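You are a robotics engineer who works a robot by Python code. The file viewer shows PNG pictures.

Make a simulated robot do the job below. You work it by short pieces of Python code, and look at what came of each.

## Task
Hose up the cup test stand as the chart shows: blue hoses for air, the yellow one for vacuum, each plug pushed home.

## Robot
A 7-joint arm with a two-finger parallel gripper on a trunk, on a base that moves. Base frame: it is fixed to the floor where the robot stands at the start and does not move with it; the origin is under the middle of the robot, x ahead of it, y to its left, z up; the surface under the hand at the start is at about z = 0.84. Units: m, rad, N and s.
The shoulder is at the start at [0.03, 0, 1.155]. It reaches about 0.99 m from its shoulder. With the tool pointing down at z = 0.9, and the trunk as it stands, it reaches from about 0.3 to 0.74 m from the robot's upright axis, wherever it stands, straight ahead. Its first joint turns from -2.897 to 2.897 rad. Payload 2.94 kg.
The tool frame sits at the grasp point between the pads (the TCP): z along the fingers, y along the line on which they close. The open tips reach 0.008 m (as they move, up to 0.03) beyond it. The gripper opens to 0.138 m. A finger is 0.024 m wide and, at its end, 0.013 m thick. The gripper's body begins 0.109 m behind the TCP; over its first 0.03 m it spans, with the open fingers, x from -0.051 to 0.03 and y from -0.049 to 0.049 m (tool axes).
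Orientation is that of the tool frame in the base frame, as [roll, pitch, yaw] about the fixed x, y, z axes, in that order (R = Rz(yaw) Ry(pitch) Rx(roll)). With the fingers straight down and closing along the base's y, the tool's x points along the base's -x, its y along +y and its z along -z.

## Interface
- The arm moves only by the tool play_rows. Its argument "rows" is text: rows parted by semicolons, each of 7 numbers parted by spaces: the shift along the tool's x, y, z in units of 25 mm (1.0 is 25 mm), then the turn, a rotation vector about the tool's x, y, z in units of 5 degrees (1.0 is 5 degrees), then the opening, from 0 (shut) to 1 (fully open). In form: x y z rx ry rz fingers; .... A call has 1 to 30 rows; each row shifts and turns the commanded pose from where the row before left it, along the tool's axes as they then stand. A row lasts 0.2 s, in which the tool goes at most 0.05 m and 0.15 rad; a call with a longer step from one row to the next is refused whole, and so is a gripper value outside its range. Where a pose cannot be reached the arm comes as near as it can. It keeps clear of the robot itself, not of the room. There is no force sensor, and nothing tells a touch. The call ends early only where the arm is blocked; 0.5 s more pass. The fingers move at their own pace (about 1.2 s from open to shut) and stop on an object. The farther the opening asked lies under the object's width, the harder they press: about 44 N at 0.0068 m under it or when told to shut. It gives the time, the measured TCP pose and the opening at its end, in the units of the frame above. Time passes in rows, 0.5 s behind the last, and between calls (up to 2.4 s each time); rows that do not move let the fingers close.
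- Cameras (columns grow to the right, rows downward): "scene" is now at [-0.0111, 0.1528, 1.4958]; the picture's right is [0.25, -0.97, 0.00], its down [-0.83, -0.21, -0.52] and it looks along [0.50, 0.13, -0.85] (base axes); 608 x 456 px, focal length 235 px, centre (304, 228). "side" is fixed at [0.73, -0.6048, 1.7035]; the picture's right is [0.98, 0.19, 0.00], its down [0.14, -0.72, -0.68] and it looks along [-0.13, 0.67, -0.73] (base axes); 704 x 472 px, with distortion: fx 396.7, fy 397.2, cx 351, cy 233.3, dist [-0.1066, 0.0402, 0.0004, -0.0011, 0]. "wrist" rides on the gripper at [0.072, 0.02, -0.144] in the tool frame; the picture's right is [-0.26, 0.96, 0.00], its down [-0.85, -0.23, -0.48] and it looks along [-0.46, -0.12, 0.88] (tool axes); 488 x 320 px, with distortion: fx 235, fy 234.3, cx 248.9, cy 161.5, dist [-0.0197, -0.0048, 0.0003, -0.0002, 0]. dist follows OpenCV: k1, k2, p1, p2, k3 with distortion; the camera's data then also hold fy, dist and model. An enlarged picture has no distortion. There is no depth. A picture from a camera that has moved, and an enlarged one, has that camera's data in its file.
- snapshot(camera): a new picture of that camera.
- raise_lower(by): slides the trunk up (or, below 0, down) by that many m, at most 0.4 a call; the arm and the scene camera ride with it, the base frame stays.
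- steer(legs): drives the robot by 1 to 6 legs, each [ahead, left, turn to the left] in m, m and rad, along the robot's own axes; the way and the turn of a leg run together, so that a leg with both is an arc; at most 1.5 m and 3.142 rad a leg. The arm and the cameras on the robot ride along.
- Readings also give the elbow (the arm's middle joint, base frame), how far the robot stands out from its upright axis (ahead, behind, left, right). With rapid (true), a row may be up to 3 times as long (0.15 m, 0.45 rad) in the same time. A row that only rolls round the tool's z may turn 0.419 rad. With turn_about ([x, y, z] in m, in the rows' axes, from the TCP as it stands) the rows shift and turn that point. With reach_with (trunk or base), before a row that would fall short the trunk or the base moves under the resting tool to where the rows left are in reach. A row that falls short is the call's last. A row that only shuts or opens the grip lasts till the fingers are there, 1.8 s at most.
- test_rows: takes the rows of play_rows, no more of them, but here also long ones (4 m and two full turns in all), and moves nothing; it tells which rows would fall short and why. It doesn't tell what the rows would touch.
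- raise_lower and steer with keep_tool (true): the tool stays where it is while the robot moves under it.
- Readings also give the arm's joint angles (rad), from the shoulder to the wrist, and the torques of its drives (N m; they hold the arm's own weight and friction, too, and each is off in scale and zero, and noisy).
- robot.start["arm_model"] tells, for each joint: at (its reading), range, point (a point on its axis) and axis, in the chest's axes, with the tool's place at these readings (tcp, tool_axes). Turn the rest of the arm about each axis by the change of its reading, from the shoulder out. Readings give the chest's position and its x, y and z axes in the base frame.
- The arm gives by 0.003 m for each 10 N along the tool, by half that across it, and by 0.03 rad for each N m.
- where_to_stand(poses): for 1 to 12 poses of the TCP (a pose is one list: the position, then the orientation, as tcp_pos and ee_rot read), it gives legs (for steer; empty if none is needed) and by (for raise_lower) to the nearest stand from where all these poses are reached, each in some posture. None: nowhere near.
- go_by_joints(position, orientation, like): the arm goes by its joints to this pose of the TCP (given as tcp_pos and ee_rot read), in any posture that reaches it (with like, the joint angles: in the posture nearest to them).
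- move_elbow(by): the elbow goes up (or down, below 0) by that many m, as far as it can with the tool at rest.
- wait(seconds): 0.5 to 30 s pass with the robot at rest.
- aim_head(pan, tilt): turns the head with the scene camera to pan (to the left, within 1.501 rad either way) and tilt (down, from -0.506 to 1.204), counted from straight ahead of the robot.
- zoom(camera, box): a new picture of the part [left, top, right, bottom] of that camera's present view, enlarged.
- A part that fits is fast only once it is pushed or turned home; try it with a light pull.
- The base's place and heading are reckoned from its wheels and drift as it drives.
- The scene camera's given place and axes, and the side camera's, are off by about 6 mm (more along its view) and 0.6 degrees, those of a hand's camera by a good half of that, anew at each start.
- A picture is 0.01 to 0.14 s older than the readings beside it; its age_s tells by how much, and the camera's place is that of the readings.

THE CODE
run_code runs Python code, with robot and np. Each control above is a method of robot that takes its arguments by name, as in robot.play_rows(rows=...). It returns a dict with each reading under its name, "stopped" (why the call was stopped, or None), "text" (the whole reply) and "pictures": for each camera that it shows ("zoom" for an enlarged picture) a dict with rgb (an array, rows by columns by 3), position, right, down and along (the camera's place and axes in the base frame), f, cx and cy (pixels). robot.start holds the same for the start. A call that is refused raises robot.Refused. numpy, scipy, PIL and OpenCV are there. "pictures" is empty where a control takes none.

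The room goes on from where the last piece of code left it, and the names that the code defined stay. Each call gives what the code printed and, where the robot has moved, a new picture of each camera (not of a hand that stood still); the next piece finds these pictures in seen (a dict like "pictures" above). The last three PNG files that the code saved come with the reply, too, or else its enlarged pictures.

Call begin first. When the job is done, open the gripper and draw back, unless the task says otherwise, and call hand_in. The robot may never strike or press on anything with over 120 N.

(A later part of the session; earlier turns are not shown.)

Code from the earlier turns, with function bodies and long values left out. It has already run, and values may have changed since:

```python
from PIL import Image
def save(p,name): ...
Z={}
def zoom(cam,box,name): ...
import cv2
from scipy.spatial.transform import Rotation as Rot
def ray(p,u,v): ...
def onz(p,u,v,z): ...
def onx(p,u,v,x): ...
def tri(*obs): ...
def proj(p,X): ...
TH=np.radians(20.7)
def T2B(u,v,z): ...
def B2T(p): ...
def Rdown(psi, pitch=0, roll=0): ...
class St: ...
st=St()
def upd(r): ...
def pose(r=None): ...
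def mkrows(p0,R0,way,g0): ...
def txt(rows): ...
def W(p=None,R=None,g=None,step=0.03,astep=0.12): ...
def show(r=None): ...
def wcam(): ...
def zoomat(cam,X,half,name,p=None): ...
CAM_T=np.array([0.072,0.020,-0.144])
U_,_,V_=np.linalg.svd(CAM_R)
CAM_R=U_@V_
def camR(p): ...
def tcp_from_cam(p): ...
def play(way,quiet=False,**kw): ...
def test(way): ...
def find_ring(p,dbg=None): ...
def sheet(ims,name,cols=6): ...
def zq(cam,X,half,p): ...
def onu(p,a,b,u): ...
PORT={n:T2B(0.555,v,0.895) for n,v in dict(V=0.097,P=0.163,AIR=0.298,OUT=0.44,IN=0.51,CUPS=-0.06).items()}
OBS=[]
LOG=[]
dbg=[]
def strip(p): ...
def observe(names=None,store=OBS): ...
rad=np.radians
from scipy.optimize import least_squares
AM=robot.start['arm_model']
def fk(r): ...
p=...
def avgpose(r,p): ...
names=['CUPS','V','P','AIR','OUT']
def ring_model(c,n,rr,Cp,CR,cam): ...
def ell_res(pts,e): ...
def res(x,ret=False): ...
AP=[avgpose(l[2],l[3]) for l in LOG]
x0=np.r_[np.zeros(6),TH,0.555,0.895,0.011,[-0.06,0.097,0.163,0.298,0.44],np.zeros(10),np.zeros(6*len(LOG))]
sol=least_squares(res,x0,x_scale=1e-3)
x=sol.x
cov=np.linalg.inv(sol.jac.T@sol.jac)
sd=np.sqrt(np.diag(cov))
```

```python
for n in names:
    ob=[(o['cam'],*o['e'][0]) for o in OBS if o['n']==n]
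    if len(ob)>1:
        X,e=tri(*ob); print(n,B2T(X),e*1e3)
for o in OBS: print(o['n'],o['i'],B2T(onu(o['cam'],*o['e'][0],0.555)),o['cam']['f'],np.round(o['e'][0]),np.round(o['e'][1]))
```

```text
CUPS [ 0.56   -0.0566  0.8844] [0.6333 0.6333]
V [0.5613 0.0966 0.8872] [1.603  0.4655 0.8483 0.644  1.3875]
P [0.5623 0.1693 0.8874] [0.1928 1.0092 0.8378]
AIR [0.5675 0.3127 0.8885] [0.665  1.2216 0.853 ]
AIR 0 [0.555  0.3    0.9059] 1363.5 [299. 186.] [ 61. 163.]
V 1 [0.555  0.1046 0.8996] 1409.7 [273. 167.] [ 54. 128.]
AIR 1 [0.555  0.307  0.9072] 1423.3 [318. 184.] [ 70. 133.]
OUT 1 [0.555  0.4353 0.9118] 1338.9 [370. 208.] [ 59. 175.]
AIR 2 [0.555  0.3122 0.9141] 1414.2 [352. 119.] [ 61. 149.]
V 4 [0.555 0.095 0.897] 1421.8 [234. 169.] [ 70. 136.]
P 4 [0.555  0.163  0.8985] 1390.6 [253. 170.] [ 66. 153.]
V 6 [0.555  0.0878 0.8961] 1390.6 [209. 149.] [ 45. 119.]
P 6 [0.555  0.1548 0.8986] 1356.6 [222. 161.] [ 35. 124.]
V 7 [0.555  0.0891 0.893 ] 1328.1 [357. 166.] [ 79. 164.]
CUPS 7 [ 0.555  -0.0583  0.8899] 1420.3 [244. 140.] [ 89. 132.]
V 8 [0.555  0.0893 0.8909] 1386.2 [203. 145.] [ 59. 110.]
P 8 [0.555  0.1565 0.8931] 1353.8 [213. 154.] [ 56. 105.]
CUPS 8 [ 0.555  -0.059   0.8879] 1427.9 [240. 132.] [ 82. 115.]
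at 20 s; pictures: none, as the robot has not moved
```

```python
def res(x,ret=False):
    dt,dr=x[:3],x[3:6]; th,u0,z0,rr=x[6:10]; vs=dict(zip(names,x[10:15])); du=dict(zip(names,x[15:20])); dz=dict(zip(names,x[20:25])); N=x[25:].reshape(-1,6)
    du['P']=du['V']; dz['P']=dz['V']
    out=[dt/0.003,dr/0.006,x[15:20]/0.002,x[20:25]/0.0005,(N[:,:3]/0.0005).ravel(),(N[:,3:]/0.001).ravel()]
    n=np.array([np.cos(th),np.sin(th),0]); vv=np.array([-np.sin(th),np.cos(th),0]); rs=[]
    for o in OBS:
        P,R=AP[o['i']]
        P=P+N[o['i'],:3]; R=Rot.from_rotvec(N[o['i'],3:]).as_matrix()@R
        Cp=P+R@(CAM_T+dt); CR=R@CAM_R@Rot.from_rotvec(dr).as_matrix()
        c=n*(u0+du[o['n']])+vv*vs[o['n']]+[0,0,z0+dz[o['n']]]
        pts=ring_model(c,n,rr,Cp,CR,o['cam']); e2=cv2.fitEllipse(pts.astype(np.float32)*1.0) if ret else None
        cen=pts.mean(0); C=np.cov((pts-cen).T,bias=True); maj=2*np.sqrt(2*np.linalg.eigvalsh(C)[1])
        e=np.r_[cen-o['e'][0],maj-o['e'][1][1]]; rs.append(e); out.append(e/[1.5,1.5,2.0])
    return rs if ret else np.concatenate(out)
x0=np.r_[np.zeros(6),TH-0.02,0.562,0.887,0.011,[-0.045,0.108,0.18,0.323,0.465],np.zeros(10),np.zeros(6*len(LOG))]
sol=least_squares(res,x0,x_scale=1e-3); x=sol.x
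cov=np.linalg.inv(sol.jac.T@sol.jac); sd=np.sqrt(np.diag(cov))
print('dt',x[:3]*1e3,sd[:3]*1e3,'dr',x[3:6]*1e3,sd[3:6]*1e3); print('th',np.degrees(x[6]),np.degrees(sd[6]),x[7:10],sd[7:10]); print(x[10:15],x[15:20]*1e3,x[20:25]*1e3); print(np.array(res(x,True))); print(x[25:].reshape(-1,6)*1e3)
```

```text
dt [-1.8343 -0.8521 -1.0688] [1.3188 1.207  1.7579] dr [ 4.7316 -5.9401  3.1079] [3.498  3.1282 2.184 ]
th 19.205836697804443 0.23337955067520894 [0.5604 0.8874 0.0113] [0.0015 0.002  0.0001]
[-0.0442  0.1095  0.1817  0.3254  0.4698] [-0.591  -0.5097  0.      0.4185  0.6823] [-0.1099  0.1317  0.     -0.0689  0.0471]
[[-0.4348 -0.2939  1.3389]
 [-0.1829 -0.3316 -1.332 ]
 [ 1.0303 -0.1467  0.5174]
 [-0.0036 -0.0934 -0.3733]
 [-0.2284  0.7168  1.3321]
 [-0.7694 -0.8501 -1.5302]
 [ 0.7543  0.9663 -0.6218]
 [ 0.5472  0.3497  2.7434]
 [-0.8401 -0.1374 -1.7379]
 [ 0.7138 -0.1754 -1.7934]
 [-0.1039 -0.344  -0.4777]
 [-0.8077  1.319  -0.4068]
 [ 0.0181 -1.6057  1.1142]
 [ 0.0184  0.5772  1.7445]]
[[-0.077  -0.2554 -0.2037 -0.2339  0.029   0.0527]
 [-0.4352  0.5059 -0.0035  0.2259  0.1585  0.1376]
 [ 0.3033 -0.3769  0.1051 -0.1015 -0.1325 -0.1873]
 [-0.      0.     -0.     -0.      0.     -0.    ]
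 [ 0.0647 -0.0242  0.055   0.1483  0.0195 -0.178 ]
 [ 0.      0.      0.      0.     -0.     -0.    ]
 [ 0.1775  0.0208 -0.0041 -0.0943 -0.0836 -0.2344]
 [-0.4919  0.2887  0.0154  0.1935  0.1894  0.3604]
 [ 0.4587 -0.1589  0.0358 -0.3218 -0.2462 -0.1802]]
at 20 s; pictures: none, as the robot has not moved
```

```python
TH=x[6]; HE_T=CAM_T+x[:3]; HE_R=CAM_R@Rot.from_rotvec(x[3:6]).as_matrix()
PORT={n:T2B(0.5604,v,0.8874) for n,v in dict(CUPS=-0.0442,V=0.1095,P=0.1817,AIR=0.3254,OUT=0.4698,IN=0.542).items()}
def est(p=None):
    p=p or wcam()
    a,Ra=tcp_from_cam(p); b,Rb=pose(); 
    return (a+b)/2,Rot.from_matrix(np.array([Ra,Rb])).mean().as_matrix()
def fix(p,PR=None):
    P,R=PR or est(p); q=dict(p); C=R@HE_R
    q.update(position=P+R@HE_T,right=C[:,0],down=C[:,1],along=C[:,2],P=P,R=R); return q
def wz(X,half=40,name=None):
    p=wcam(); z=zq('wrist',X,half,fix(p)); z=fix(z,est(p))
    if name: save(z,name+'.png'); Z[name]=z
    return z
def sync():
    # bring the belief of the commanded pose to the measured one (free air only)
    st.cp,st.cR=est()
sync()
play([W(T2B(0.48,-0.10,0.99),Rdown(TH),0.3)])
play([W(T2B(0.47,0.06,0.96),Rdown(TH),0.3)])
YR=T2B(0.436,0.115,0.85)
wz(YR,45,'y0')
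play([W(T2B(0.47,0.115,0.95),Rdown(TH-rad(45)),0.4)])
play([W(T2B(0.44,0.115,0.92),Rdown(TH-rad(90)),0.4)])
wz(YR,45,'y1')
zoomat('side',YR+[0,0,0.03],58,'y2')
```

```text
t=21.3 T [ 0.4786 -0.1016  0.9892] psiT 0.25 pitch 0.40 roll -0.32 w 0.0408 q [-0.093, 0.412, 0.058, 1.894, -0.037, 0.829, -0.169] elb [ 0.1997 -0.0515  1.4714] stop None
t=22.9 T [0.468  0.0573 0.9594] psiT 0.14 pitch 0.40 roll -0.32 w 0.0408 q [-0.403, 0.436, 0.106, 1.967, -0.077, 0.737, 0.22] elb [0.2115 0.0091 1.4652] stop None
t=24.8 T [0.4697 0.1141 0.9507] psiT -45.14 pitch 0.29 roll -0.09 w 0.0547 q [-0.665, 0.483, -0.061, 1.922, 0.033, 0.737, 1.038] elb [0.2154 0.0536 1.459 ] stop None
t=26.5 T [0.4387 0.1155 0.9195] psiT -90.00 pitch -0.11 roll 0.38 w 0.0547 q [-0.827, 0.496, -0.232, 2.046, 0.192, 0.614, 1.7] elb [0.2074 0.0779 1.4563] stop None
at 27 s; pictures: scene, wrist, side, y0.png, y1.png, y2.png
```

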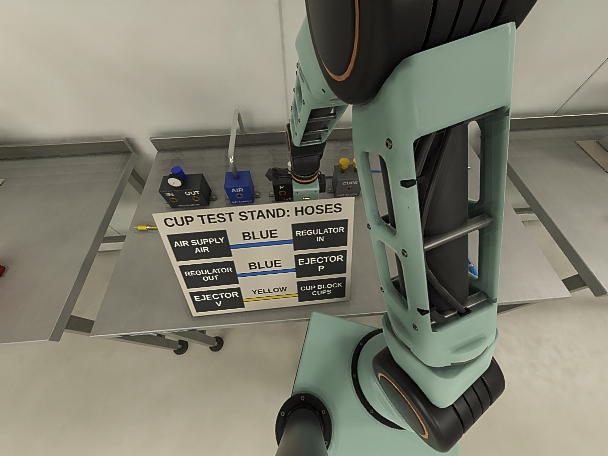

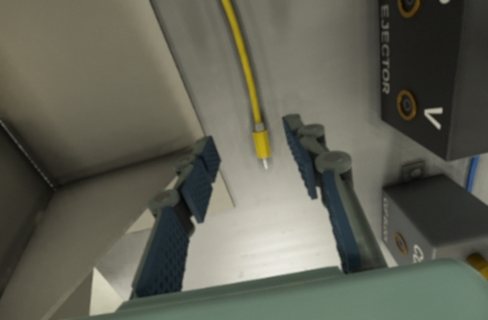

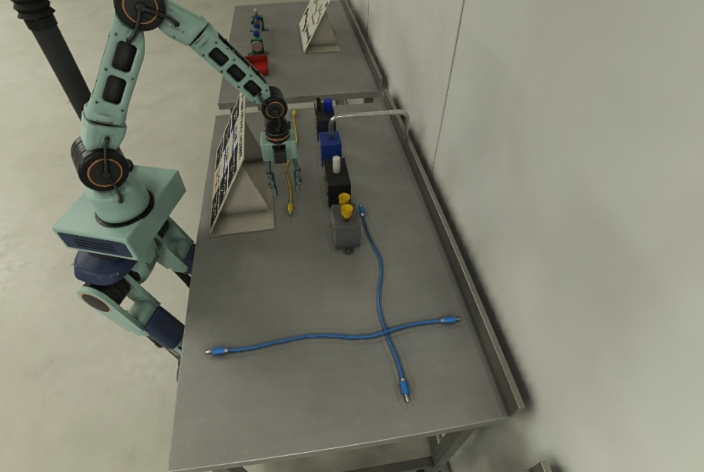

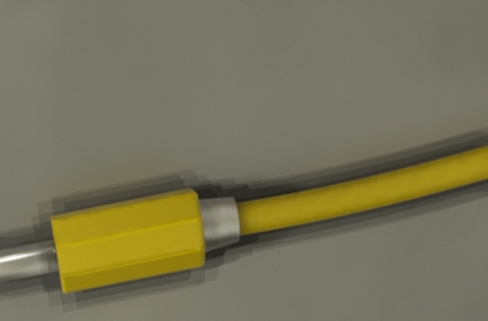

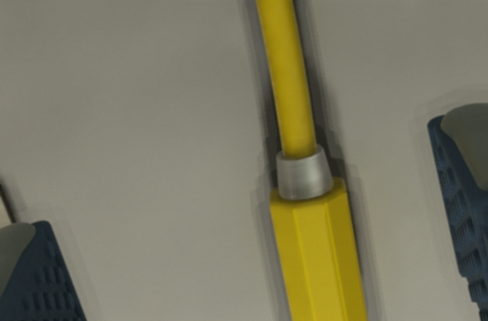

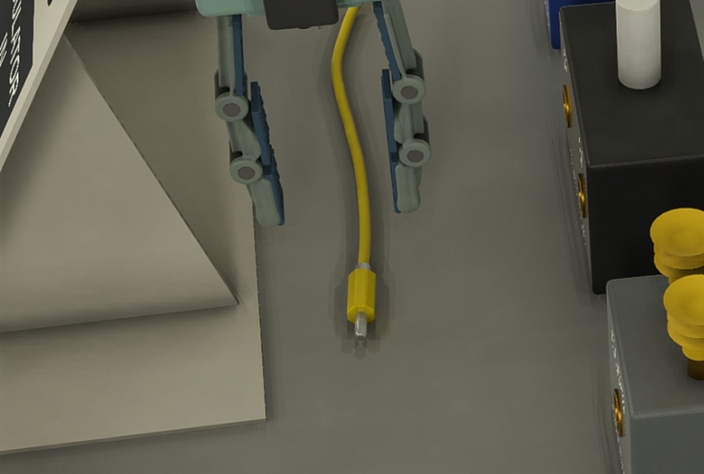

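```python
X,e=tri((Z['y0'],238,216),(Z['y1'],300,153)); print(B2T(X),e)
X2,e=tri((Z['y0'],198,228),(Z['y1'],308,192)); print(B2T(X2),e)
YR=onz(Z['y0'],128,241,X[2]); print(B2T(YR))
z=wz(YR,42,'y1'); print(z['f'])
print(B2T(z['P']),B2T(z['position']))
```

```text
[0.4458 0.1129 0.8477] [0.0001 0.0001]
[0.4457 0.1052 0.8474] [0.0004 0.0004]
[0.4448 0.0913 0.8477]
1361.7
[0.4381 0.1158 0.9191] [0.4563 0.1856 1.0644]
at 27 s; pictures: y1.png
```

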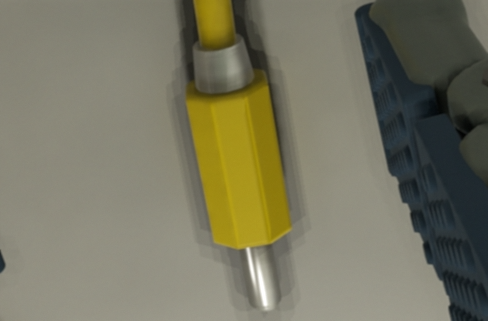

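```python
from scipy.spatial import ConvexHull
def cmask(im,col):
    f=im.astype(float); r,g,b=f[...,0],f[...,1],f[...,2]
    s=((r+g)/2-b)/(f.sum(2)/3+10) if col=='y' else (b-r)/(f.sum(2)/3+10)
    return s
def body_contour(z,col,Xguess,th=None):
    s=cmask(z['rgb'],col); m=(s>(th or (0.62 if col=='y' else 0.55))).astype(np.uint8)
    m=cv2.morphologyEx(m,cv2.MORPH_OPEN,np.ones((3,3),np.uint8))
    cs,_=cv2.findContours(m,cv2.RETR_EXTERNAL,cv2.CHAIN_APPROX_NONE)
    uv=proj(z,Xguess); cs=[c for c in cs if cv2.contourArea(c)>300]
    c=max(cs,key=lambda c:cv2.pointPolygonTest(c,(float(uv[0]),float(uv[1])),True))
    return c[:,0].astype(float)
def projs(p,X):
    d=np.array(X)-p['position']; w=d@p['along']
    return np.c_[p['cx']+p['f']*(d@p['right'])/w,p['cy']+p['f']*(d@p['down'])/w]
PL=dict(L=0.028,Rc=0.0083,Lt=0.016,rt=0.0032,Lf=0.008)
def plugR(yaw,pitch,roll): return Rot.from_euler('ZYX',[yaw,-pitch,roll]).as_matrix()
def hexpts(c,Rp,L,Rc):
    a=np.arange(6)*np.pi/3
    return np.vstack([c+(np.c_[np.full(6,s*L/2),Rc*np.cos(a),Rc*np.sin(a)])@Rp.T for s in(-1,1)])
def hull_res(pts,cont):
    eq=ConvexHull(pts).equations
    return (cont@eq[:,:2].T+eq[:,2]).max(1)+0.5
def circ(c,Rp,s,r,n=24):
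    a=np.linspace(0,2*np.pi,n,endpoint=False); return c+np.c_[np.full(n,s),r*np.cos(a),r*np.sin(a)]@Rp.T
def draw_plug(z,c,Rp,im=None):
    im=z['rgb'].copy() if im is None else im
    def pl(P,col,cl=True): cv2.polylines(im,[np.round(P*16).astype(np.int32)],cl,col,1,cv2.LINE_AA,4)
    h=projs(z,hexpts(c,Rp,PL['L'],PL['Rc'])); pl(h[:6],(255,0,0));pl(h[6:],(255,0,0))
    for i in range(6): pl(h[[i,i+6]],(255,0,0),False)
    t=projs(z,np.vstack([circ(c,Rp,PL['L']/2,PL['rt']),circ(c,Rp,PL['L']/2+PL['Lt'],PL['rt'])])); pl(t[ConvexHull(t).vertices],(0,255,0))
    return im
vs_=[Z['y0'],Z['y1']]; conts=[body_contour(z,'y',YR)[::2] for z in vs_]
def f(x):
    Rp=plugR(x[3],x[4],x[5])
    return np.concatenate([hull_res(projs(z,hexpts(x[:3],Rp,x[6],x[7])),c) for z,c in zip(vs_,conts)]+[[x[4]/0.002]])
s=least_squares(f,np.r_[YR,TH-np.pi/2,0,0,0.028,0.008],loss='soft_l1',x_scale=[1e-3]*3+[1e-2]*3+[1e-3]*2); xx=s.x
print(B2T(xx[:3]),np.degrees(xx[3:6]-[TH,0,0]),xx[6:],np.median(np.abs(s.fun)))
PL['L'],PL['Rc']=xx[6:]
sheet([draw_plug(z,xx[:3],plugR(*xx[3:6])) for z in vs_],'d.png',2)
```

```text
[0.4441 0.091  0.8506] [-94.83     0.601   12.8121] [0.0273 0.0071] 0.9438246202959135
at 27 s; pictures: d.png
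```

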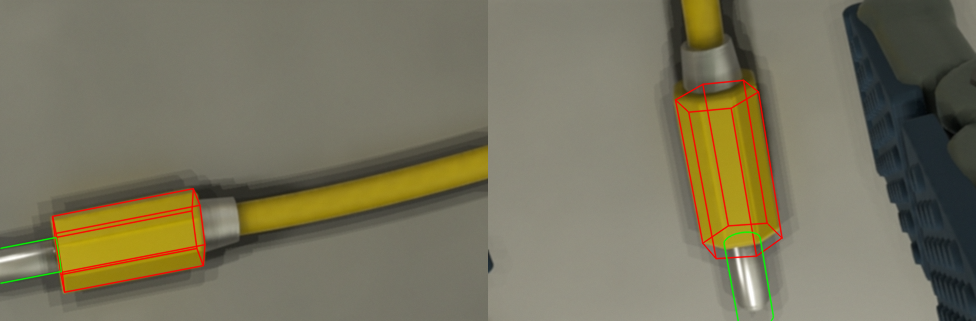

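```python
def hullpart(c,tol=1.5):
    eq=ConvexHull(c).equations; d=(c@eq[:,:2].T+eq[:,2]).max(1); return c[d>-tol]
conts=[hullpart(body_contour(z,'y',YR)) for z in vs_]
def f(x):
    Rp=plugR(x[3],x[4],x[5])
    return np.concatenate([hull_res(projs(z,hexpts(x[:3],Rp,x[6],x[7])),c) for z,c in zip(vs_,conts)]+[[x[4]/0.002,x[5]/0.01]])
s=least_squares(f,np.r_[YR,TH-np.pi/2,0,0,0.028,0.0075],loss='soft_l1',x_scale=[1e-3]*3+[1e-2]*3+[1e-3]*2); xx=s.x
print(B2T(xx[:3]),np.degrees(xx[3:6]-[TH,0,0]),xx[6:],np.median(np.abs(s.fun)))
PL['L'],PL['Rc']=xx[6:]
ims=[draw_plug(z,xx[:3],plugR(*xx[3:6])) for z in vs_]
for im,c in zip(ims,conts): im[c[:,1].astype(int),c[:,0].astype(int)]=(0,0,255)
sheet([cv2.resize(i,None,fx=1.5,fy=1.5) for i in ims],'d.png',2)
```

```text
[0.4442 0.0912 0.8494] [-94.6932   0.0578   8.0019] [0.0277 0.0071] 1.4229747741052279
at 27 s; pictures: d.png
```

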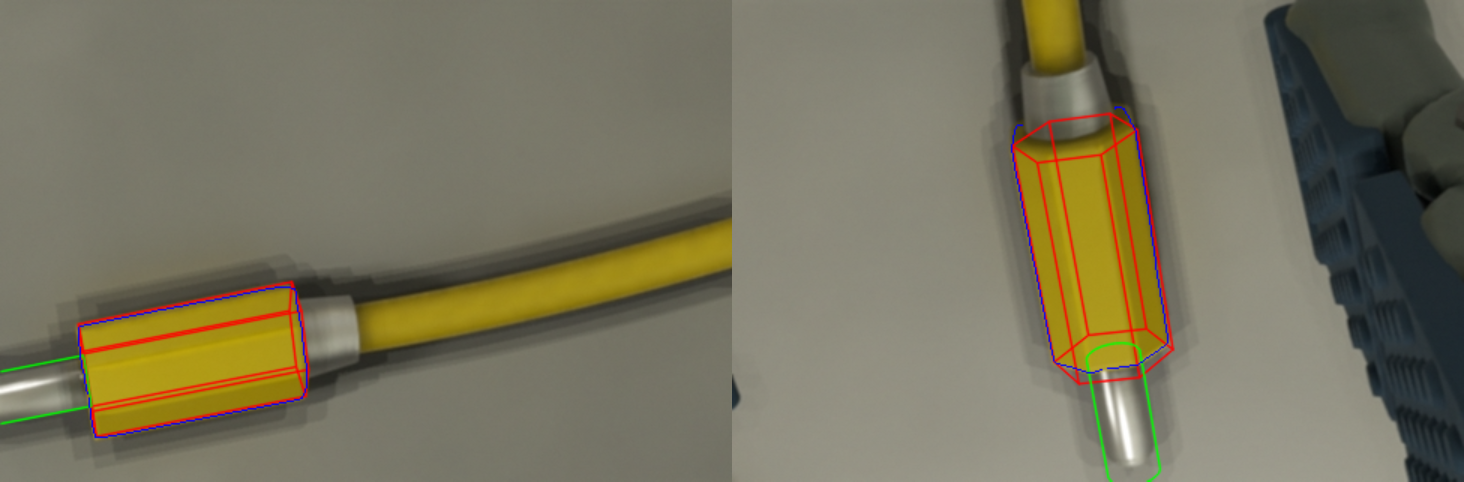

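```python
def hexpts(c,Rp,L,Rc):
    a=(np.arange(8)+0.5)*np.pi/4
    return np.vstack([c+(np.c_[np.full(8,s*L/2),Rc*np.cos(a),Rc*np.sin(a)])@Rp.T for s in(-1,1)])
def draw_plug(z,c,Rp,im=None):
    im=z['rgb'].copy() if im is None else im
    def pl(P,col,cl=True): cv2.polylines(im,[np.round(P*16).astype(np.int32)],cl,col,1,cv2.LINE_AA,4)
    h=projs(z,hexpts(c,Rp,PL['L'],PL['Rc'])); pl(h[:8],(255,0,0));pl(h[8:],(255,0,0)); pl(h[ConvexHull(h).vertices],(255,0,0))
    t=projs(z,np.vstack([circ(c,Rp,PL['L']/2,PL['rt']),circ(c,Rp,PL['L']/2+PL['Lt'],PL['rt'])])); pl(t[ConvexHull(t).vertices],(0,255,0))
    return im
s=least_squares(f,np.r_[YR,TH-np.pi/2,0,0,0.028,0.0075],loss='soft_l1',x_scale=[1e-3]*3+[1e-2]*3+[1e-3]*2); xx=s.x
print(B2T(xx[:3]),np.degrees(xx[3:6]-[TH,0,0]),xx[6:],np.median(np.abs(s.fun)))
PL['L'],PL['Rc']=xx[6:]; PL['rt']=0.0027; PL['Lt']=0.014
ims=[draw_plug(z,xx[:3],plugR(*xx[3:6])) for z in vs_]
sheet([cv2.resize(i,None,fx=1.5,fy=1.5) for i in ims],'d.png',2)
```

```text
[0.4443 0.0911 0.8491] [-94.6017   0.3812   2.2786] [0.0275 0.0074] 1.1617854738625795
at 27 s; pictures: d.png
```

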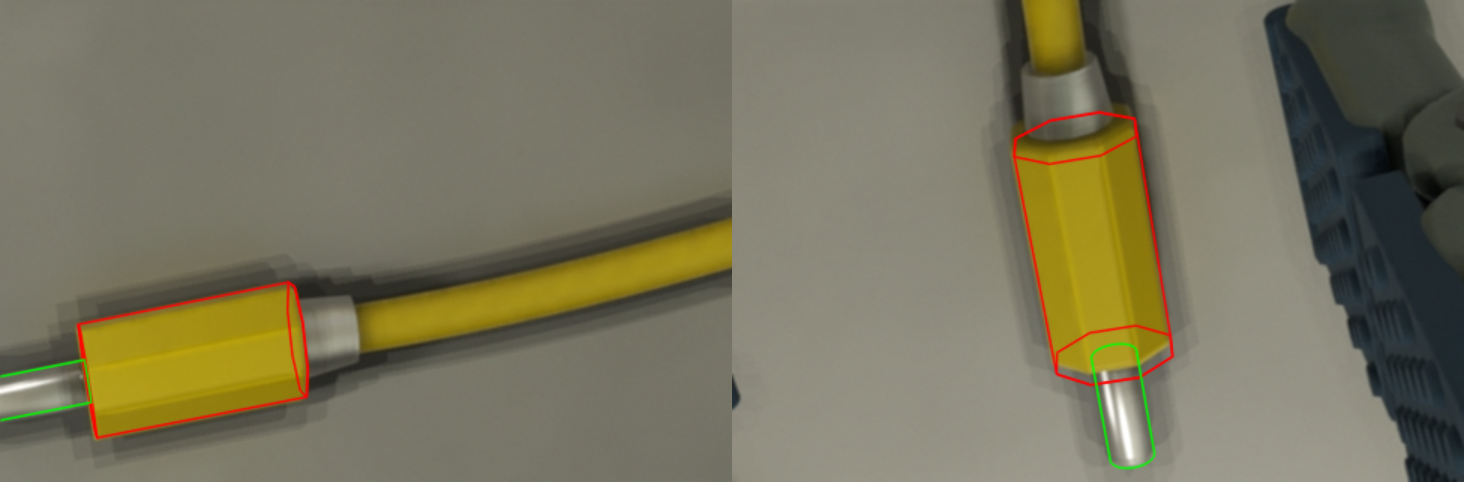

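```python
PL.update(L=0.028,Rc=0.007/np.cos(np.pi/8),Lt=0.016,rt=0.0028)
def fit_plug(z,col,c0,yaw0,zprior=None,pitch_sd=0.002,roll_sd=0.05,freeL=False,th=None):
    c=hullpart(body_contour(z,col,c0,th))
    def f(x):
        L=x[6]
        r=[hull_res(projs(z,hexpts(x[:3],plugR(*x[3:6]),L,PL['Rc'])),c),[x[4]/pitch_sd,x[5]/roll_sd,(L-PL['L'])/(1e-2 if freeL else 1e-6)]]
        if zprior: r.append([(x[2]-zprior[0])/zprior[1]])
        return np.concatenate(r)
    # start: put the model's centre on the blob's centre
    m=(c.min(0)+c.max(0))/2; c1=onz(z,m[0],m[1],c0[2])
    s=least_squares(f,np.r_[c1,yaw0,0,0,PL['L']],x_scale=[1e-3]*3+[1e-2]*3+[1e-3])
    x=s.x; print('plug',B2T(x[:3]),'yawT %.1f pitch %.1f roll %.1f L %.4f'%(*np.degrees(x[3:6]-[TH,0,0]),x[6]),'rms %.2f'%s.fun[:len(c)].std())
    return x
ims=[]
for z in vs_:
    xx=fit_plug(z,'y',YR,TH-np.pi/2,freeL=True); xx=fit_plug(z,'y',YR,TH-np.pi/2); ims.append(draw_plug(z,xx[:3],plugR(*xx[3:6])))
sheet([cv2.resize(i,None,fx=1.5,fy=1.5) for i in ims],'d.png',2)
```

```text
plug [0.4461 0.0914 0.8406] yawT -94.7 pitch 0.0 roll 0.1 L 0.0287 rms 0.40
plug [0.4449 0.0911 0.8467] yawT -94.7 pitch 0.0 roll 5.0 L 0.0280 rms 0.41
plug [0.444  0.0911 0.8459] yawT -94.7 pitch -0.1 roll -0.9 L 0.0273 rms 0.58
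plug [0.4438 0.0894 0.842 ] yawT -94.7 pitch -0.0 roll 3.7 L 0.0280 rms 0.57
at 27 s; pictures: d.png
```

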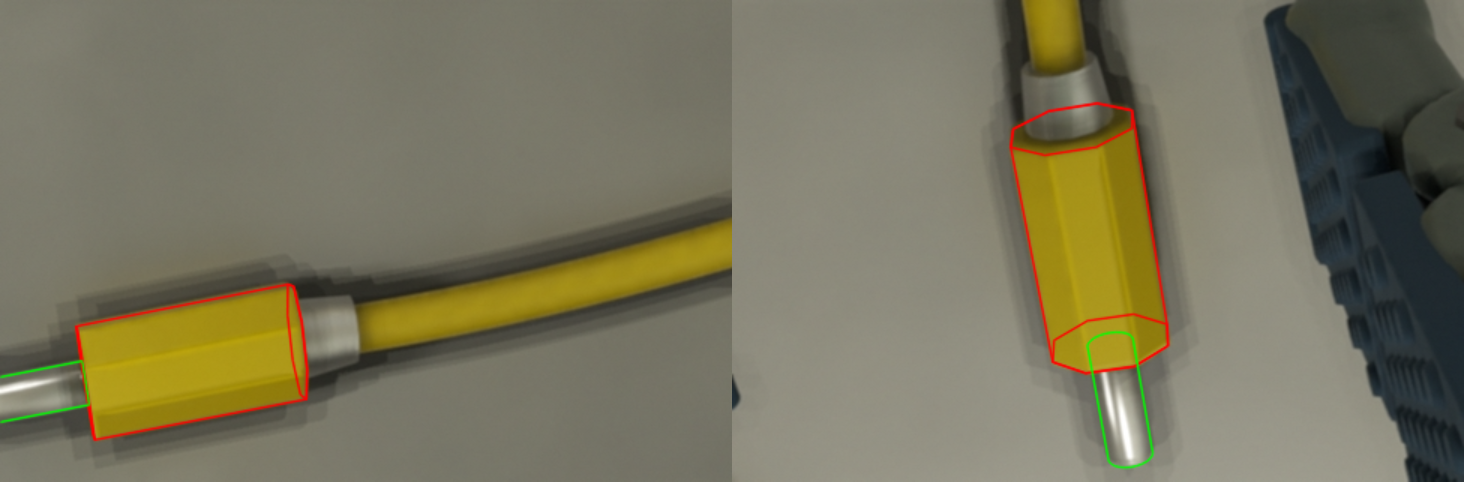

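```python
def est3():
    p=wcam(); a,Ra=tcp_from_cam(p); b,Rb=pose(); c,Rc=fk(st.r)
    return (a+b+c)/3,Rot.from_matrix(np.array([Ra,Rb,Rc])).mean().as_matrix()
def goto(p,R=None,g=None,step=0.03,astep=0.12,quiet=False,**kw):
    return play([W(p,R,g,step,astep)],quiet=quiet,**kw)
def dirv(yaw): return np.array([np.cos(yaw),np.sin(yaw),0])
ZP=0.847
xx=fit_plug(Z['y1'],'y',YR,TH-np.pi/2,zprior=(ZP,1e-5))
G=xx[:3]-0.005*dirv(xx[3]); RG=Rdown(xx[3])
sync()
goto([G[0],G[1],0.89],RG,0.2,step=0.015)
for zz in [0.88,0.876,0.874,0.873,0.872,0.871,0.870]:
    r=goto([G[0],G[1],zz],quiet=True,step=0.005); P,R=est3()
    print(zz,(P-st.cp)*1e3,r['joint torques'])
wz(xx[:3],50,'y1'); zoomat('side',xx[:3],58,'y2')
```

```text
plug [0.4441 0.0918 0.847 ] yawT -94.7 pitch -0.2 roll 0.7 L 0.0280 rms 0.85
t=27.5 T [0.4464 0.0957 0.8904] psiT -94.76 pitch 0.17 roll -0.38 w 0.0282 q [-0.78, 0.572, -0.234, 2.03, 0.234, 0.572, 1.703] elb [0.2313 0.0801 1.4419] stop None
0.88 [2.0732 0.2031 1.0594] [1.99, -12.59, -1.1, -4.44, -0.02, -0.09, 0.05]
0.876 [2.6494 0.0618 1.4643] [1.53, -13.1, -1.24, -3.9, -0.05, -0.09, 0.07]
0.874 [ 1.044  -0.8334  1.2957] [2.01, -12.34, -0.79, -4.22, -0.01, -0.08, 0.05]
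0.873 [ 1.7675 -0.5915  1.5389] [2.11, -12.17, -0.86, -4.29, 0.02, -0.02, 0.04]
0.872 [ 0.4444 -0.8668  1.8268] [1.63, -12.3, -0.78, -4.16, 0.01, -0.1, 0.06]
0.871 [ 0.7169 -0.084   0.5064] [1.88, -12.68, -1.13, -3.97, -0.08, -0.15, 0.04]
0.87 [ 1.3536 -0.3269  0.6869] [1.91, -12.52, -0.63, -4.43, 0.02, -0.11, 0.03]
at 31 s; pictures: scene, wrist, side, y1.png, y2.png
```

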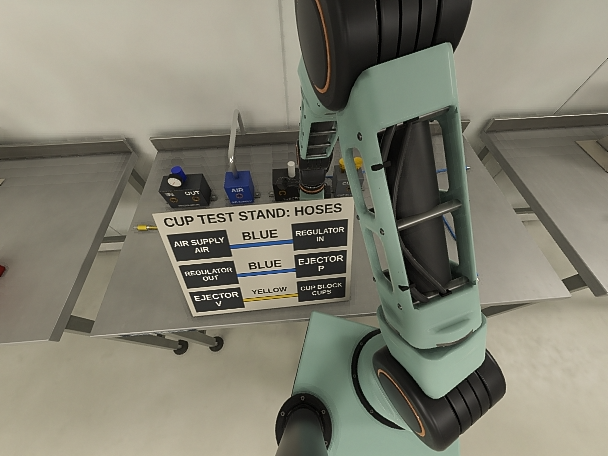

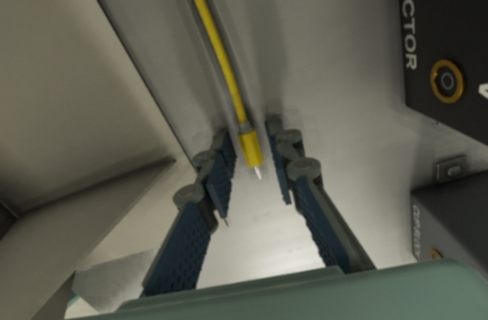

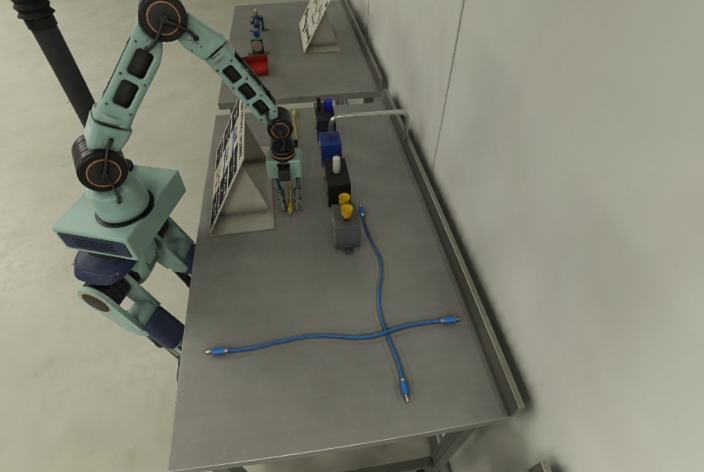

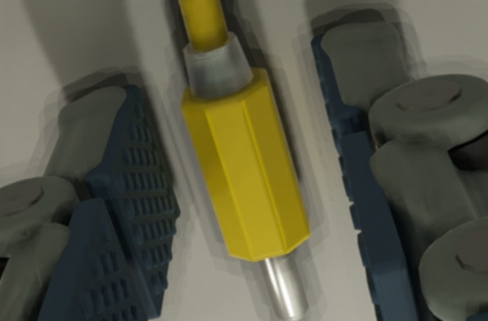

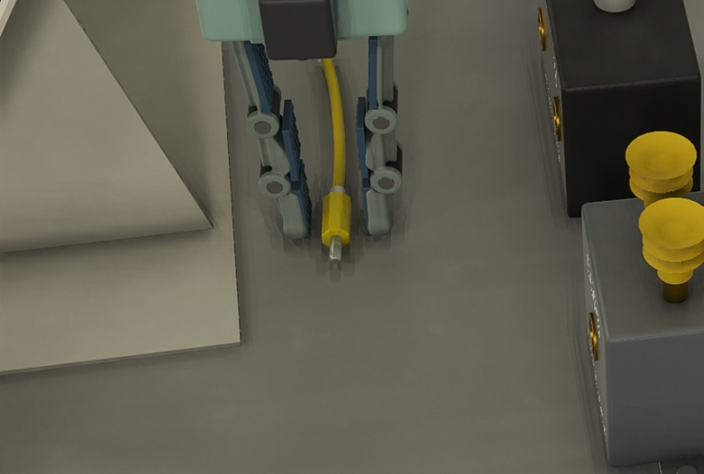

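```python
for zz in [0.869,0.868,0.867,0.866,0.865,0.864]:
    r=goto([G[0],G[1],zz],quiet=True,step=0.005); P,R=est3()
    print(zz,(P-st.cp)*1e3,r['joint torques'])
    if r['joint torques'][1]>-10.8: break
wz(xx[:3],50,'y1'); zoomat('side',xx[:3],58,'y2')
```

```text
0.869 [ 0.9454 -0.4091  0.9751] [2.23, -12.33, -0.72, -3.75, 0.02, -0.15, 0.03]
0.868 [ 1.2525 -0.6082  1.9777] [2.22, -11.24, -0.55, -3.7, 0.09, -0.22, 0.01]
0.867 [ 1.2871 -0.2759  2.9087] [2.02, -11.25, -0.21, -3.32, 0.06, -0.22, -0.03]
0.866 [ 1.1031 -0.4352  3.6316] [2.09, -9.91, -0.44, -3.4, 0.03, -0.25, 0.01]
at 33 s; pictures: scene, wrist, side, y1.png, y2.png
```

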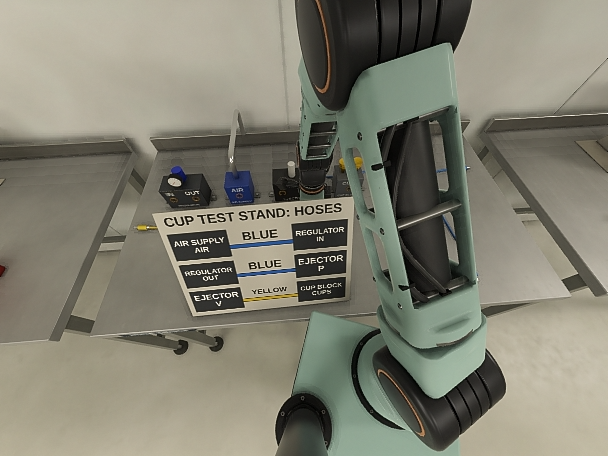

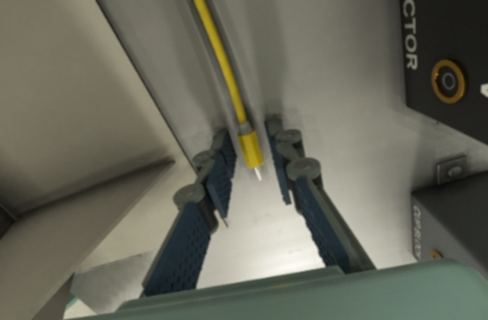

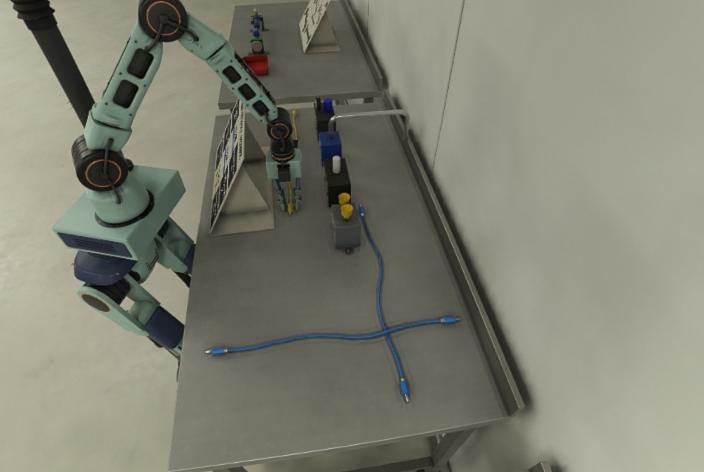

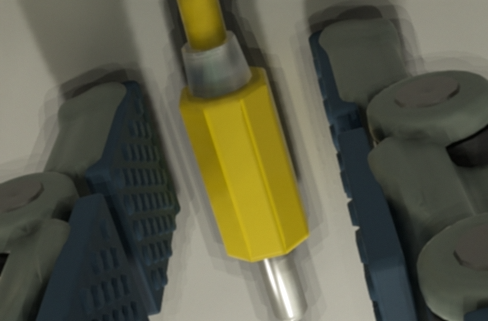

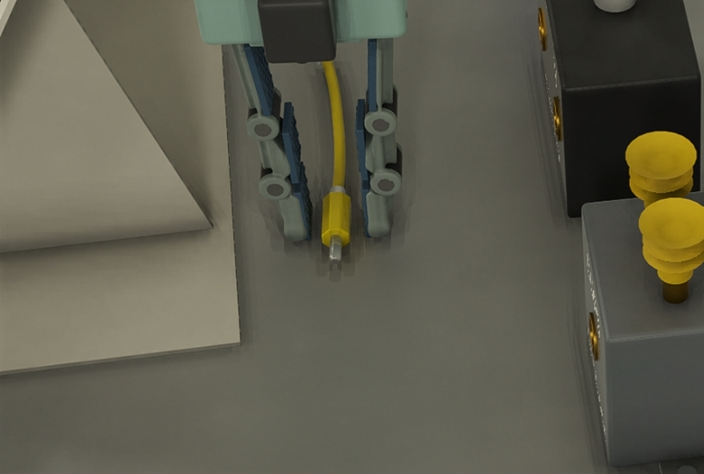

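```python
goto([G[0],G[1],0.8712],quiet=True,step=0.005); print(est3()[0])
goto(None,None,0.0); print(est3()[0])
z=wz(xx[:3],50,'y1')
def intool(z,x):
    Rp=plugR(*x[3:6]); return z['R'].T@(x[:3]-z['P']), z['R'].T@Rp[:,0]
xg=fit_plug(z,'y',xx[:3],xx[3],zprior=(ZP,1e-5)); print(intool(z,xg))
goto([G[0]+0.02,G[1]+0.007,0.93],step=0.015)
z=wz(st.cp+st.cR@[0,0,0.024],50,'y3'); zoom('side',[220,80,400,240],'y2')
```

```text
[0.3894 0.2371 0.872 ]
t=34.5 T [0.4456 0.0955 0.8715] psiT -94.70 pitch 0.17 roll -0.21 w 0.0139 q [-0.768, 0.611, -0.22, 2.035, 0.25, 0.524, 1.688] elb [0.2452 0.0823 1.4327] stop None
[0.3894 0.2371 0.872 ]
plug [0.4437 0.0915 0.847 ] yawT -100.3 pitch -0.7 roll -2.2 L 0.0280 rms 4.01
(array([-0.0045, -0.0012,  0.0251]), array([-0.995 , -0.0986,  0.0164]))
t=35.9 T [0.465  0.0974 0.9312] psiT -94.70 pitch 0.17 roll -0.09 w 0.0139 q [-0.794, 0.52, -0.267, 1.955, 0.204, 0.696, 1.721] elb [0.2232 0.0711 1.4518] stop None
at 36 s; pictures: scene, wrist, side, y1.png, y3.png, y2.png
```

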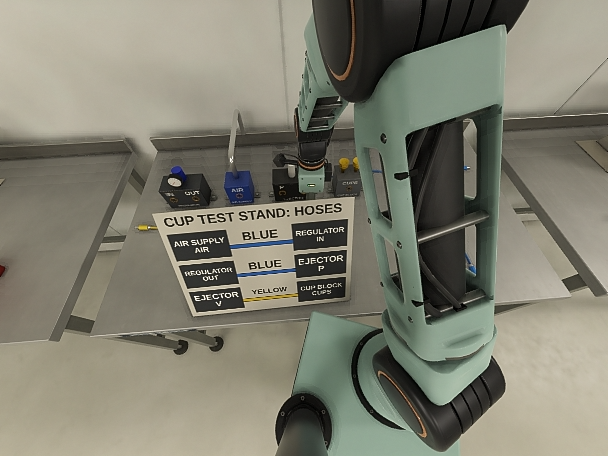

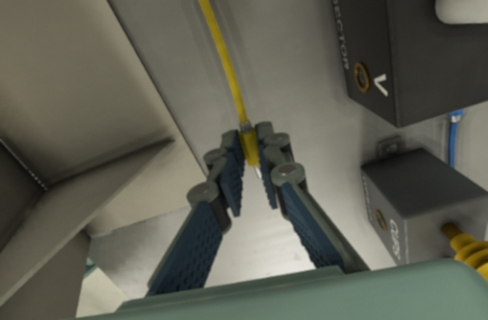

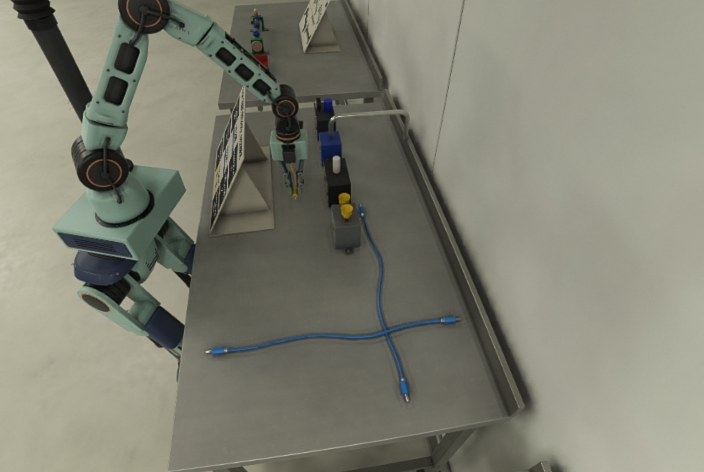

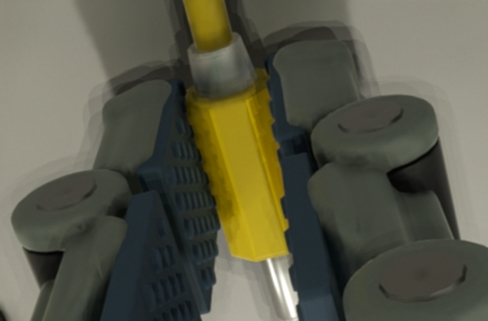

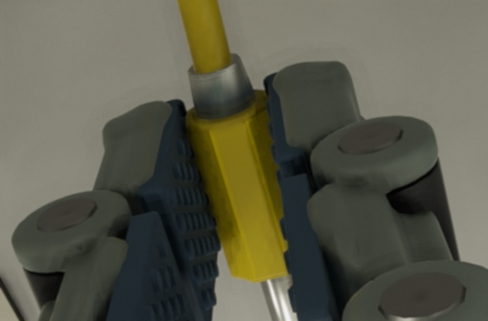

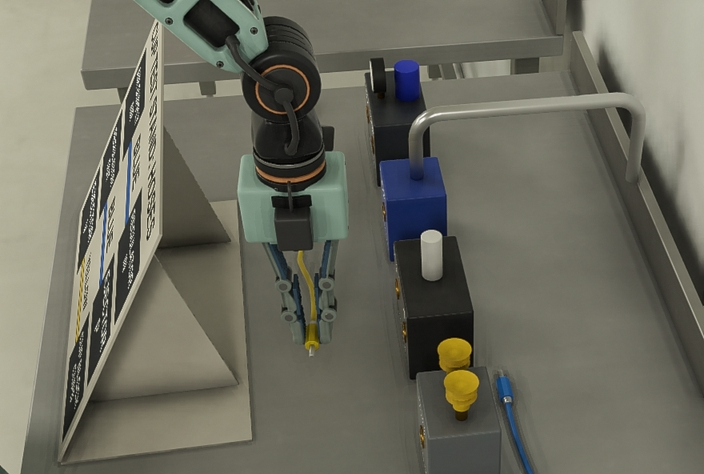

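```python
for uv in [(90,256),(150,249),(230,228),(300,220),(400,222),(451,211),(520,194),(587,187),(490,334),(437,150),(440,80)]: print(B2T(onz(Z['s2'],*uv,0.847)))
play([W(T2B(0.505,0.02,0.91),Rdown(TH-rad(90)),step=0.015),W(T2B(0.505,-0.10,0.89),step=0.015),W(T2B(0.505,-0.2,0.885),step=0.015)])
zoom('side',[220,80,420,320],'y2')
```

```text
[ 0.2441 -0.3542  0.847 ]
[ 0.3084 -0.3555  0.847 ]
[ 0.3958 -0.3432  0.847 ]
[ 0.4738 -0.345   0.847 ]
[ 0.5845 -0.364   0.847 ]
[ 0.6439 -0.359   0.847 ]
[ 0.7269 -0.3495  0.847 ]
[ 0.8059 -0.3521  0.847 ]
[ 0.6544 -0.501   0.847 ]
[ 0.6441 -0.2773  0.847 ]
[ 0.6686 -0.1746  0.847 ]
t=40.7 T [ 0.5048 -0.199   0.8856] psiT -89.94 pitch -0.00 roll -0.21 w 0.0139 q [-0.127, 0.73, -0.229, 1.724, 0.23, 0.717, 1.014] elb [ 0.2889 -0.0705  1.4033] stop None
at 41 s; pictures: scene, wrist, side, y2.png
```

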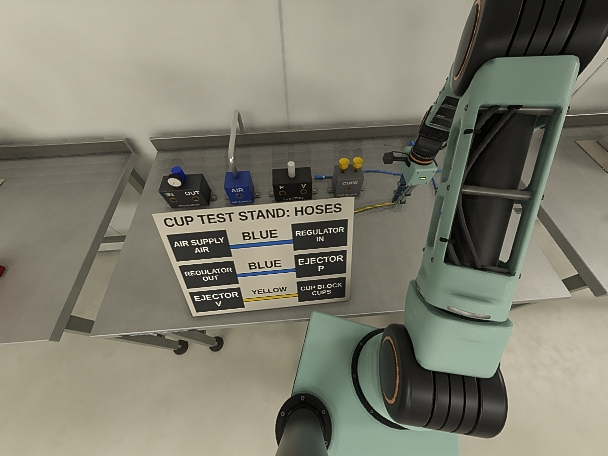

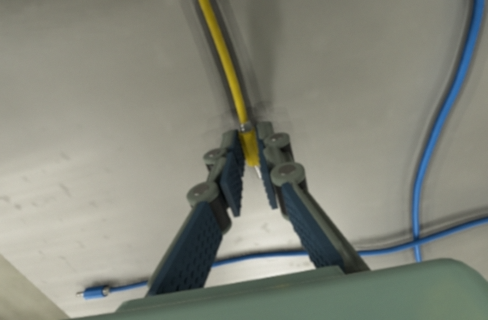

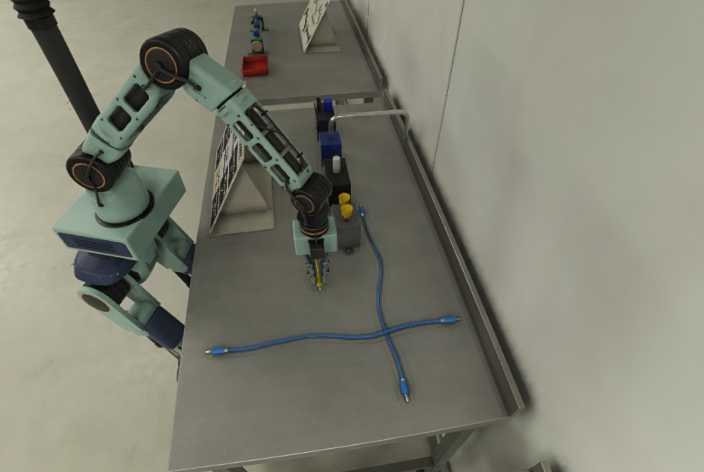

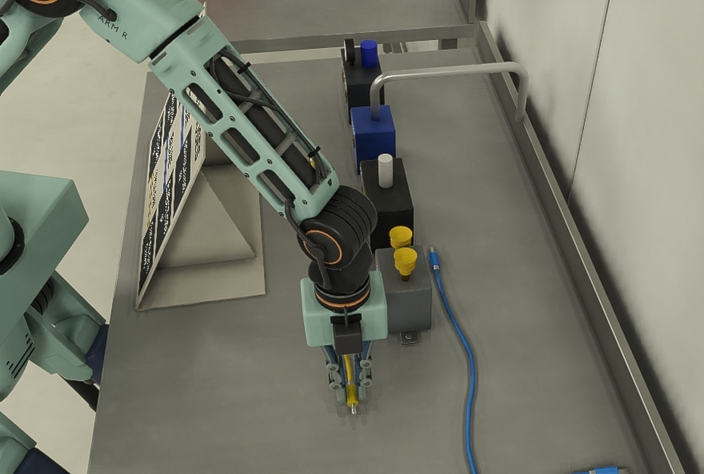

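```python
test([W(T2B(0.47,-0.22,1.2)),W(T2B(0.44,-0.22,1.35)),W(T2B(0.42,-0.22,1.45)),W(T2B(0.42,-0.22,1.5))])
play([W(T2B(0.48,-0.24,1.0),step=0.02),W(T2B(0.47,-0.24,1.2),step=0.02)])
upd(robot.aim_head(pan=0.0,tilt=0.9))
zoom('side',[180,80,460,360],'y2')
```

```text
would fall short: row 3, 4 (row 3: joint 6 at its end (1 is at the shoulder); short by 0.064 m and 0.0 rad; no clear posture reaches the last pose from here; with reach_with the robot looks for a place from which the rows are in reach)
t=44.8 T [ 0.4704 -0.2373  1.2022] psiT -89.94 pitch 0.11 roll -0.21 w 0.0139 q [-0.096, 0.337, -0.318, 1.375, 0.101, 1.447, 1.016] elb [ 0.1708 -0.0571  1.482 ] stop None
at 46 s; pictures: scene, wrist, side, y2.png
```

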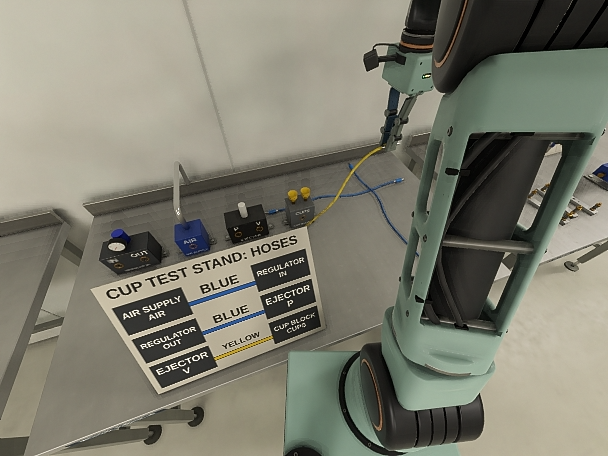

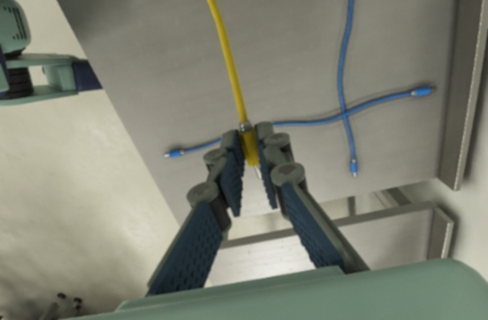

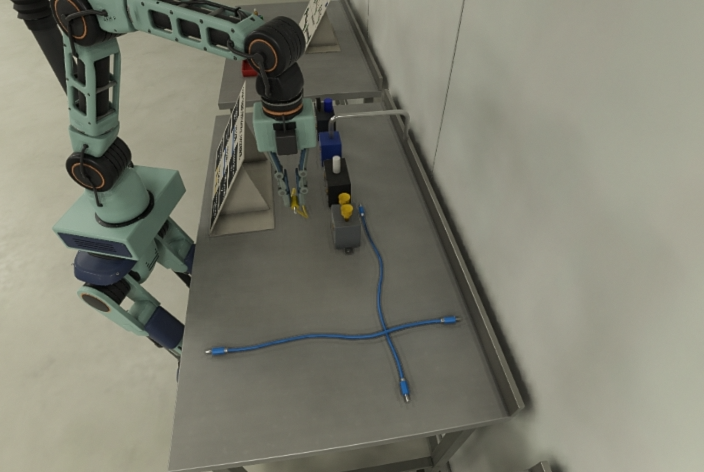

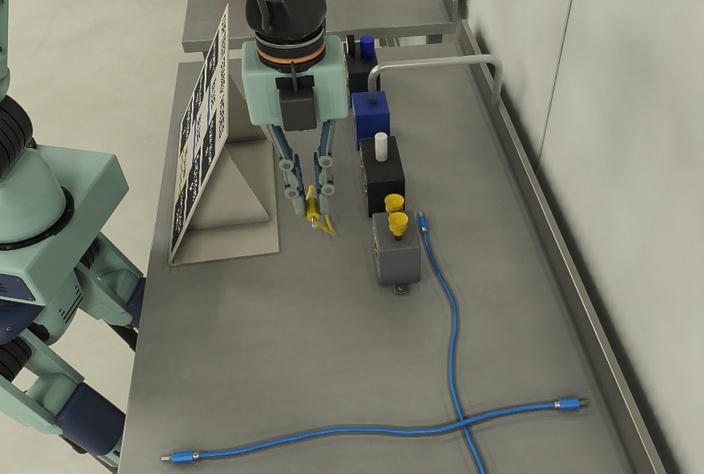

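```python
play([W(T2B(0.50,-0.33,1.08),step=0.02),W(T2B(0.515,-0.31,0.95),step=0.02),W(T2B(0.515,-0.275,0.89),step=0.015),W(T2B(0.515,-0.275,0.872),step=0.006)])
goto(None,None,0.25)
play([W(T2B(0.515,-0.275,0.98),step=0.02),W(T2B(0.30,-0.355,0.98),Rdown(TH-rad(135)),0.3),W(T2B(0.26,-0.355,0.95),Rdown(TH-rad(180)))])
zoom('side',[180,80,460,360],'y2')
```

```text
t=50.9 T [ 0.5157 -0.2742  0.8732] psiT -89.94 pitch 0.17 roll -0.21 w 0.0139 q [-0.007, 0.843, -0.244, 1.546, 0.255, 0.785, 0.892] elb [ 0.3011 -0.1122  1.3685] stop None
t=51.4 T [ 0.5155 -0.2741  0.8733] psiT -89.94 pitch 0.17 roll -0.21 w 0.0345 q [-0.007, 0.843, -0.244, 1.548, 0.255, 0.785, 0.892] elb [ 0.3011 -0.1122  1.3685] stop None
t=56.0 T [ 0.2587 -0.3553  0.9534] psiT -180.13 pitch -0.00 roll 0.15 w 0.0417 q [0.047, 0.485, -0.707, 2.072, 0.459, 0.742, 1.765] elb [ 0.1961 -0.1031  1.4599] stop None
at 56 s; pictures: scene, wrist, side, y2.png
```

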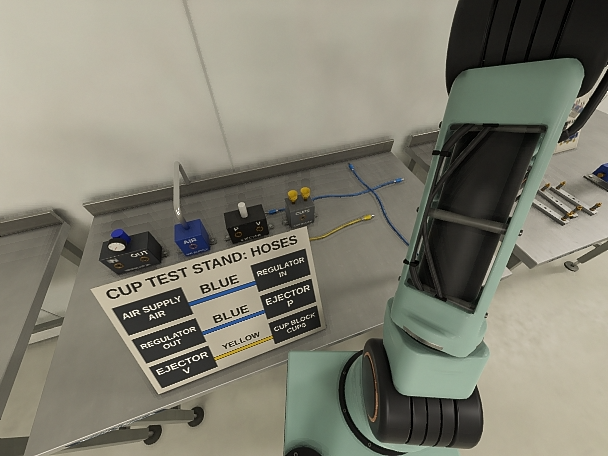

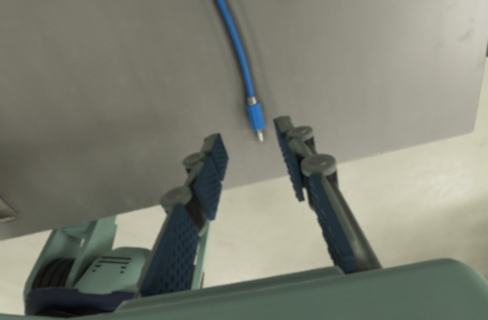

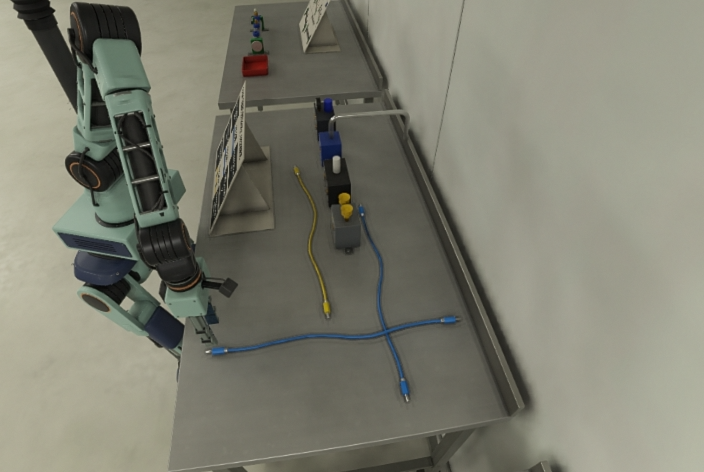

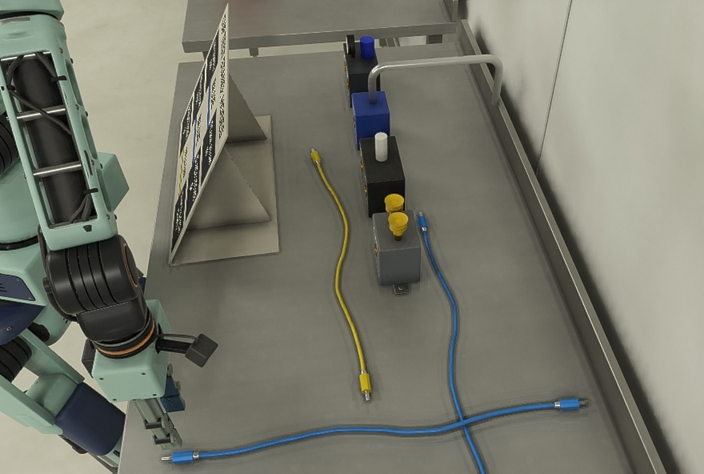

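```python
a=TH-st.r['robot x, y, heading'][2]
r=upd(robot.steer(legs=[[-0.10*np.sin(a)-0.003,0.10*np.cos(a),0]],keep_tool=True)); print(r['text']); sync(); show()
r=upd(robot.raise_lower(by=0.07,keep_tool=True)); sync(); show(); print(r['trunk travel left (down, up)'],r['chest position'])
z=wz(T2B(0.244,-0.354,0.847),45,'y1')
xx=fit_plug(z,'b',T2B(0.244,-0.354,0.847),TH-np.pi,zprior=(ZP,1e-5))
sheet([draw_plug(z,xx[:3],plugR(*xx[3:6]))],'d.png',1)
```

```text
clock: 58.7
tcp_pos: [0.3609, -0.2484, 0.9514]
ee_rot: [3.14, 0.002, 0.335]
gripper_width: 0.0417
joint angles: [0.258, 0.675, -0.661, 1.749, 0.508, 0.895, 1.665]
joint torques: [1.65, -12.81, -3.53, -5.33, -0.03, -0.03, 0.05]
elbow: [0.2274, 0.009, 1.4194]
trunk travel left (down, up): [-0.375, 0.078]
robot x, y, heading: [-0.0344, 0.0957, -0.006]
stands out: [0.496, 0.283, 0.283, 0.398]
chest position: [-0.0365, 0.0951, 1.1548]
chest axes: [[1.0, -0.0018, -0.0001], [0.0018, 1.0, 0.0003], [0.0001, -0.0003, 1.0]]
head pan, tilt: [0.0, 0.901]
t=58.7 T [ 0.2591 -0.3533  0.9514] psiT -180.01 pitch 0.11 roll 0.09 w 0.0417 q [0.258, 0.675, -0.661, 1.749, 0.508, 0.895, 1.665] elb [ 0.2177 -0.0663  1.4194] stop None
t=60.4 T [ 0.2593 -0.353   0.951 ] psiT -180.01 pitch 0.11 roll 0.09 w 0.0417 q [0.316, 0.791, -0.579, 1.766, 0.592, 0.764, 1.607] elb [ 0.2354 -0.0908  1.4578] stop None
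[-0.445, 0.008] [-0.0365, 0.0942, 1.224]
plug [ 0.2544 -0.3578  0.847 ] yawT -181.6 pitch 0.0 roll 0.3 L 0.0280 rms 0.75
at 60 s; pictures: scene, wrist, side, y1.png, d.png
```

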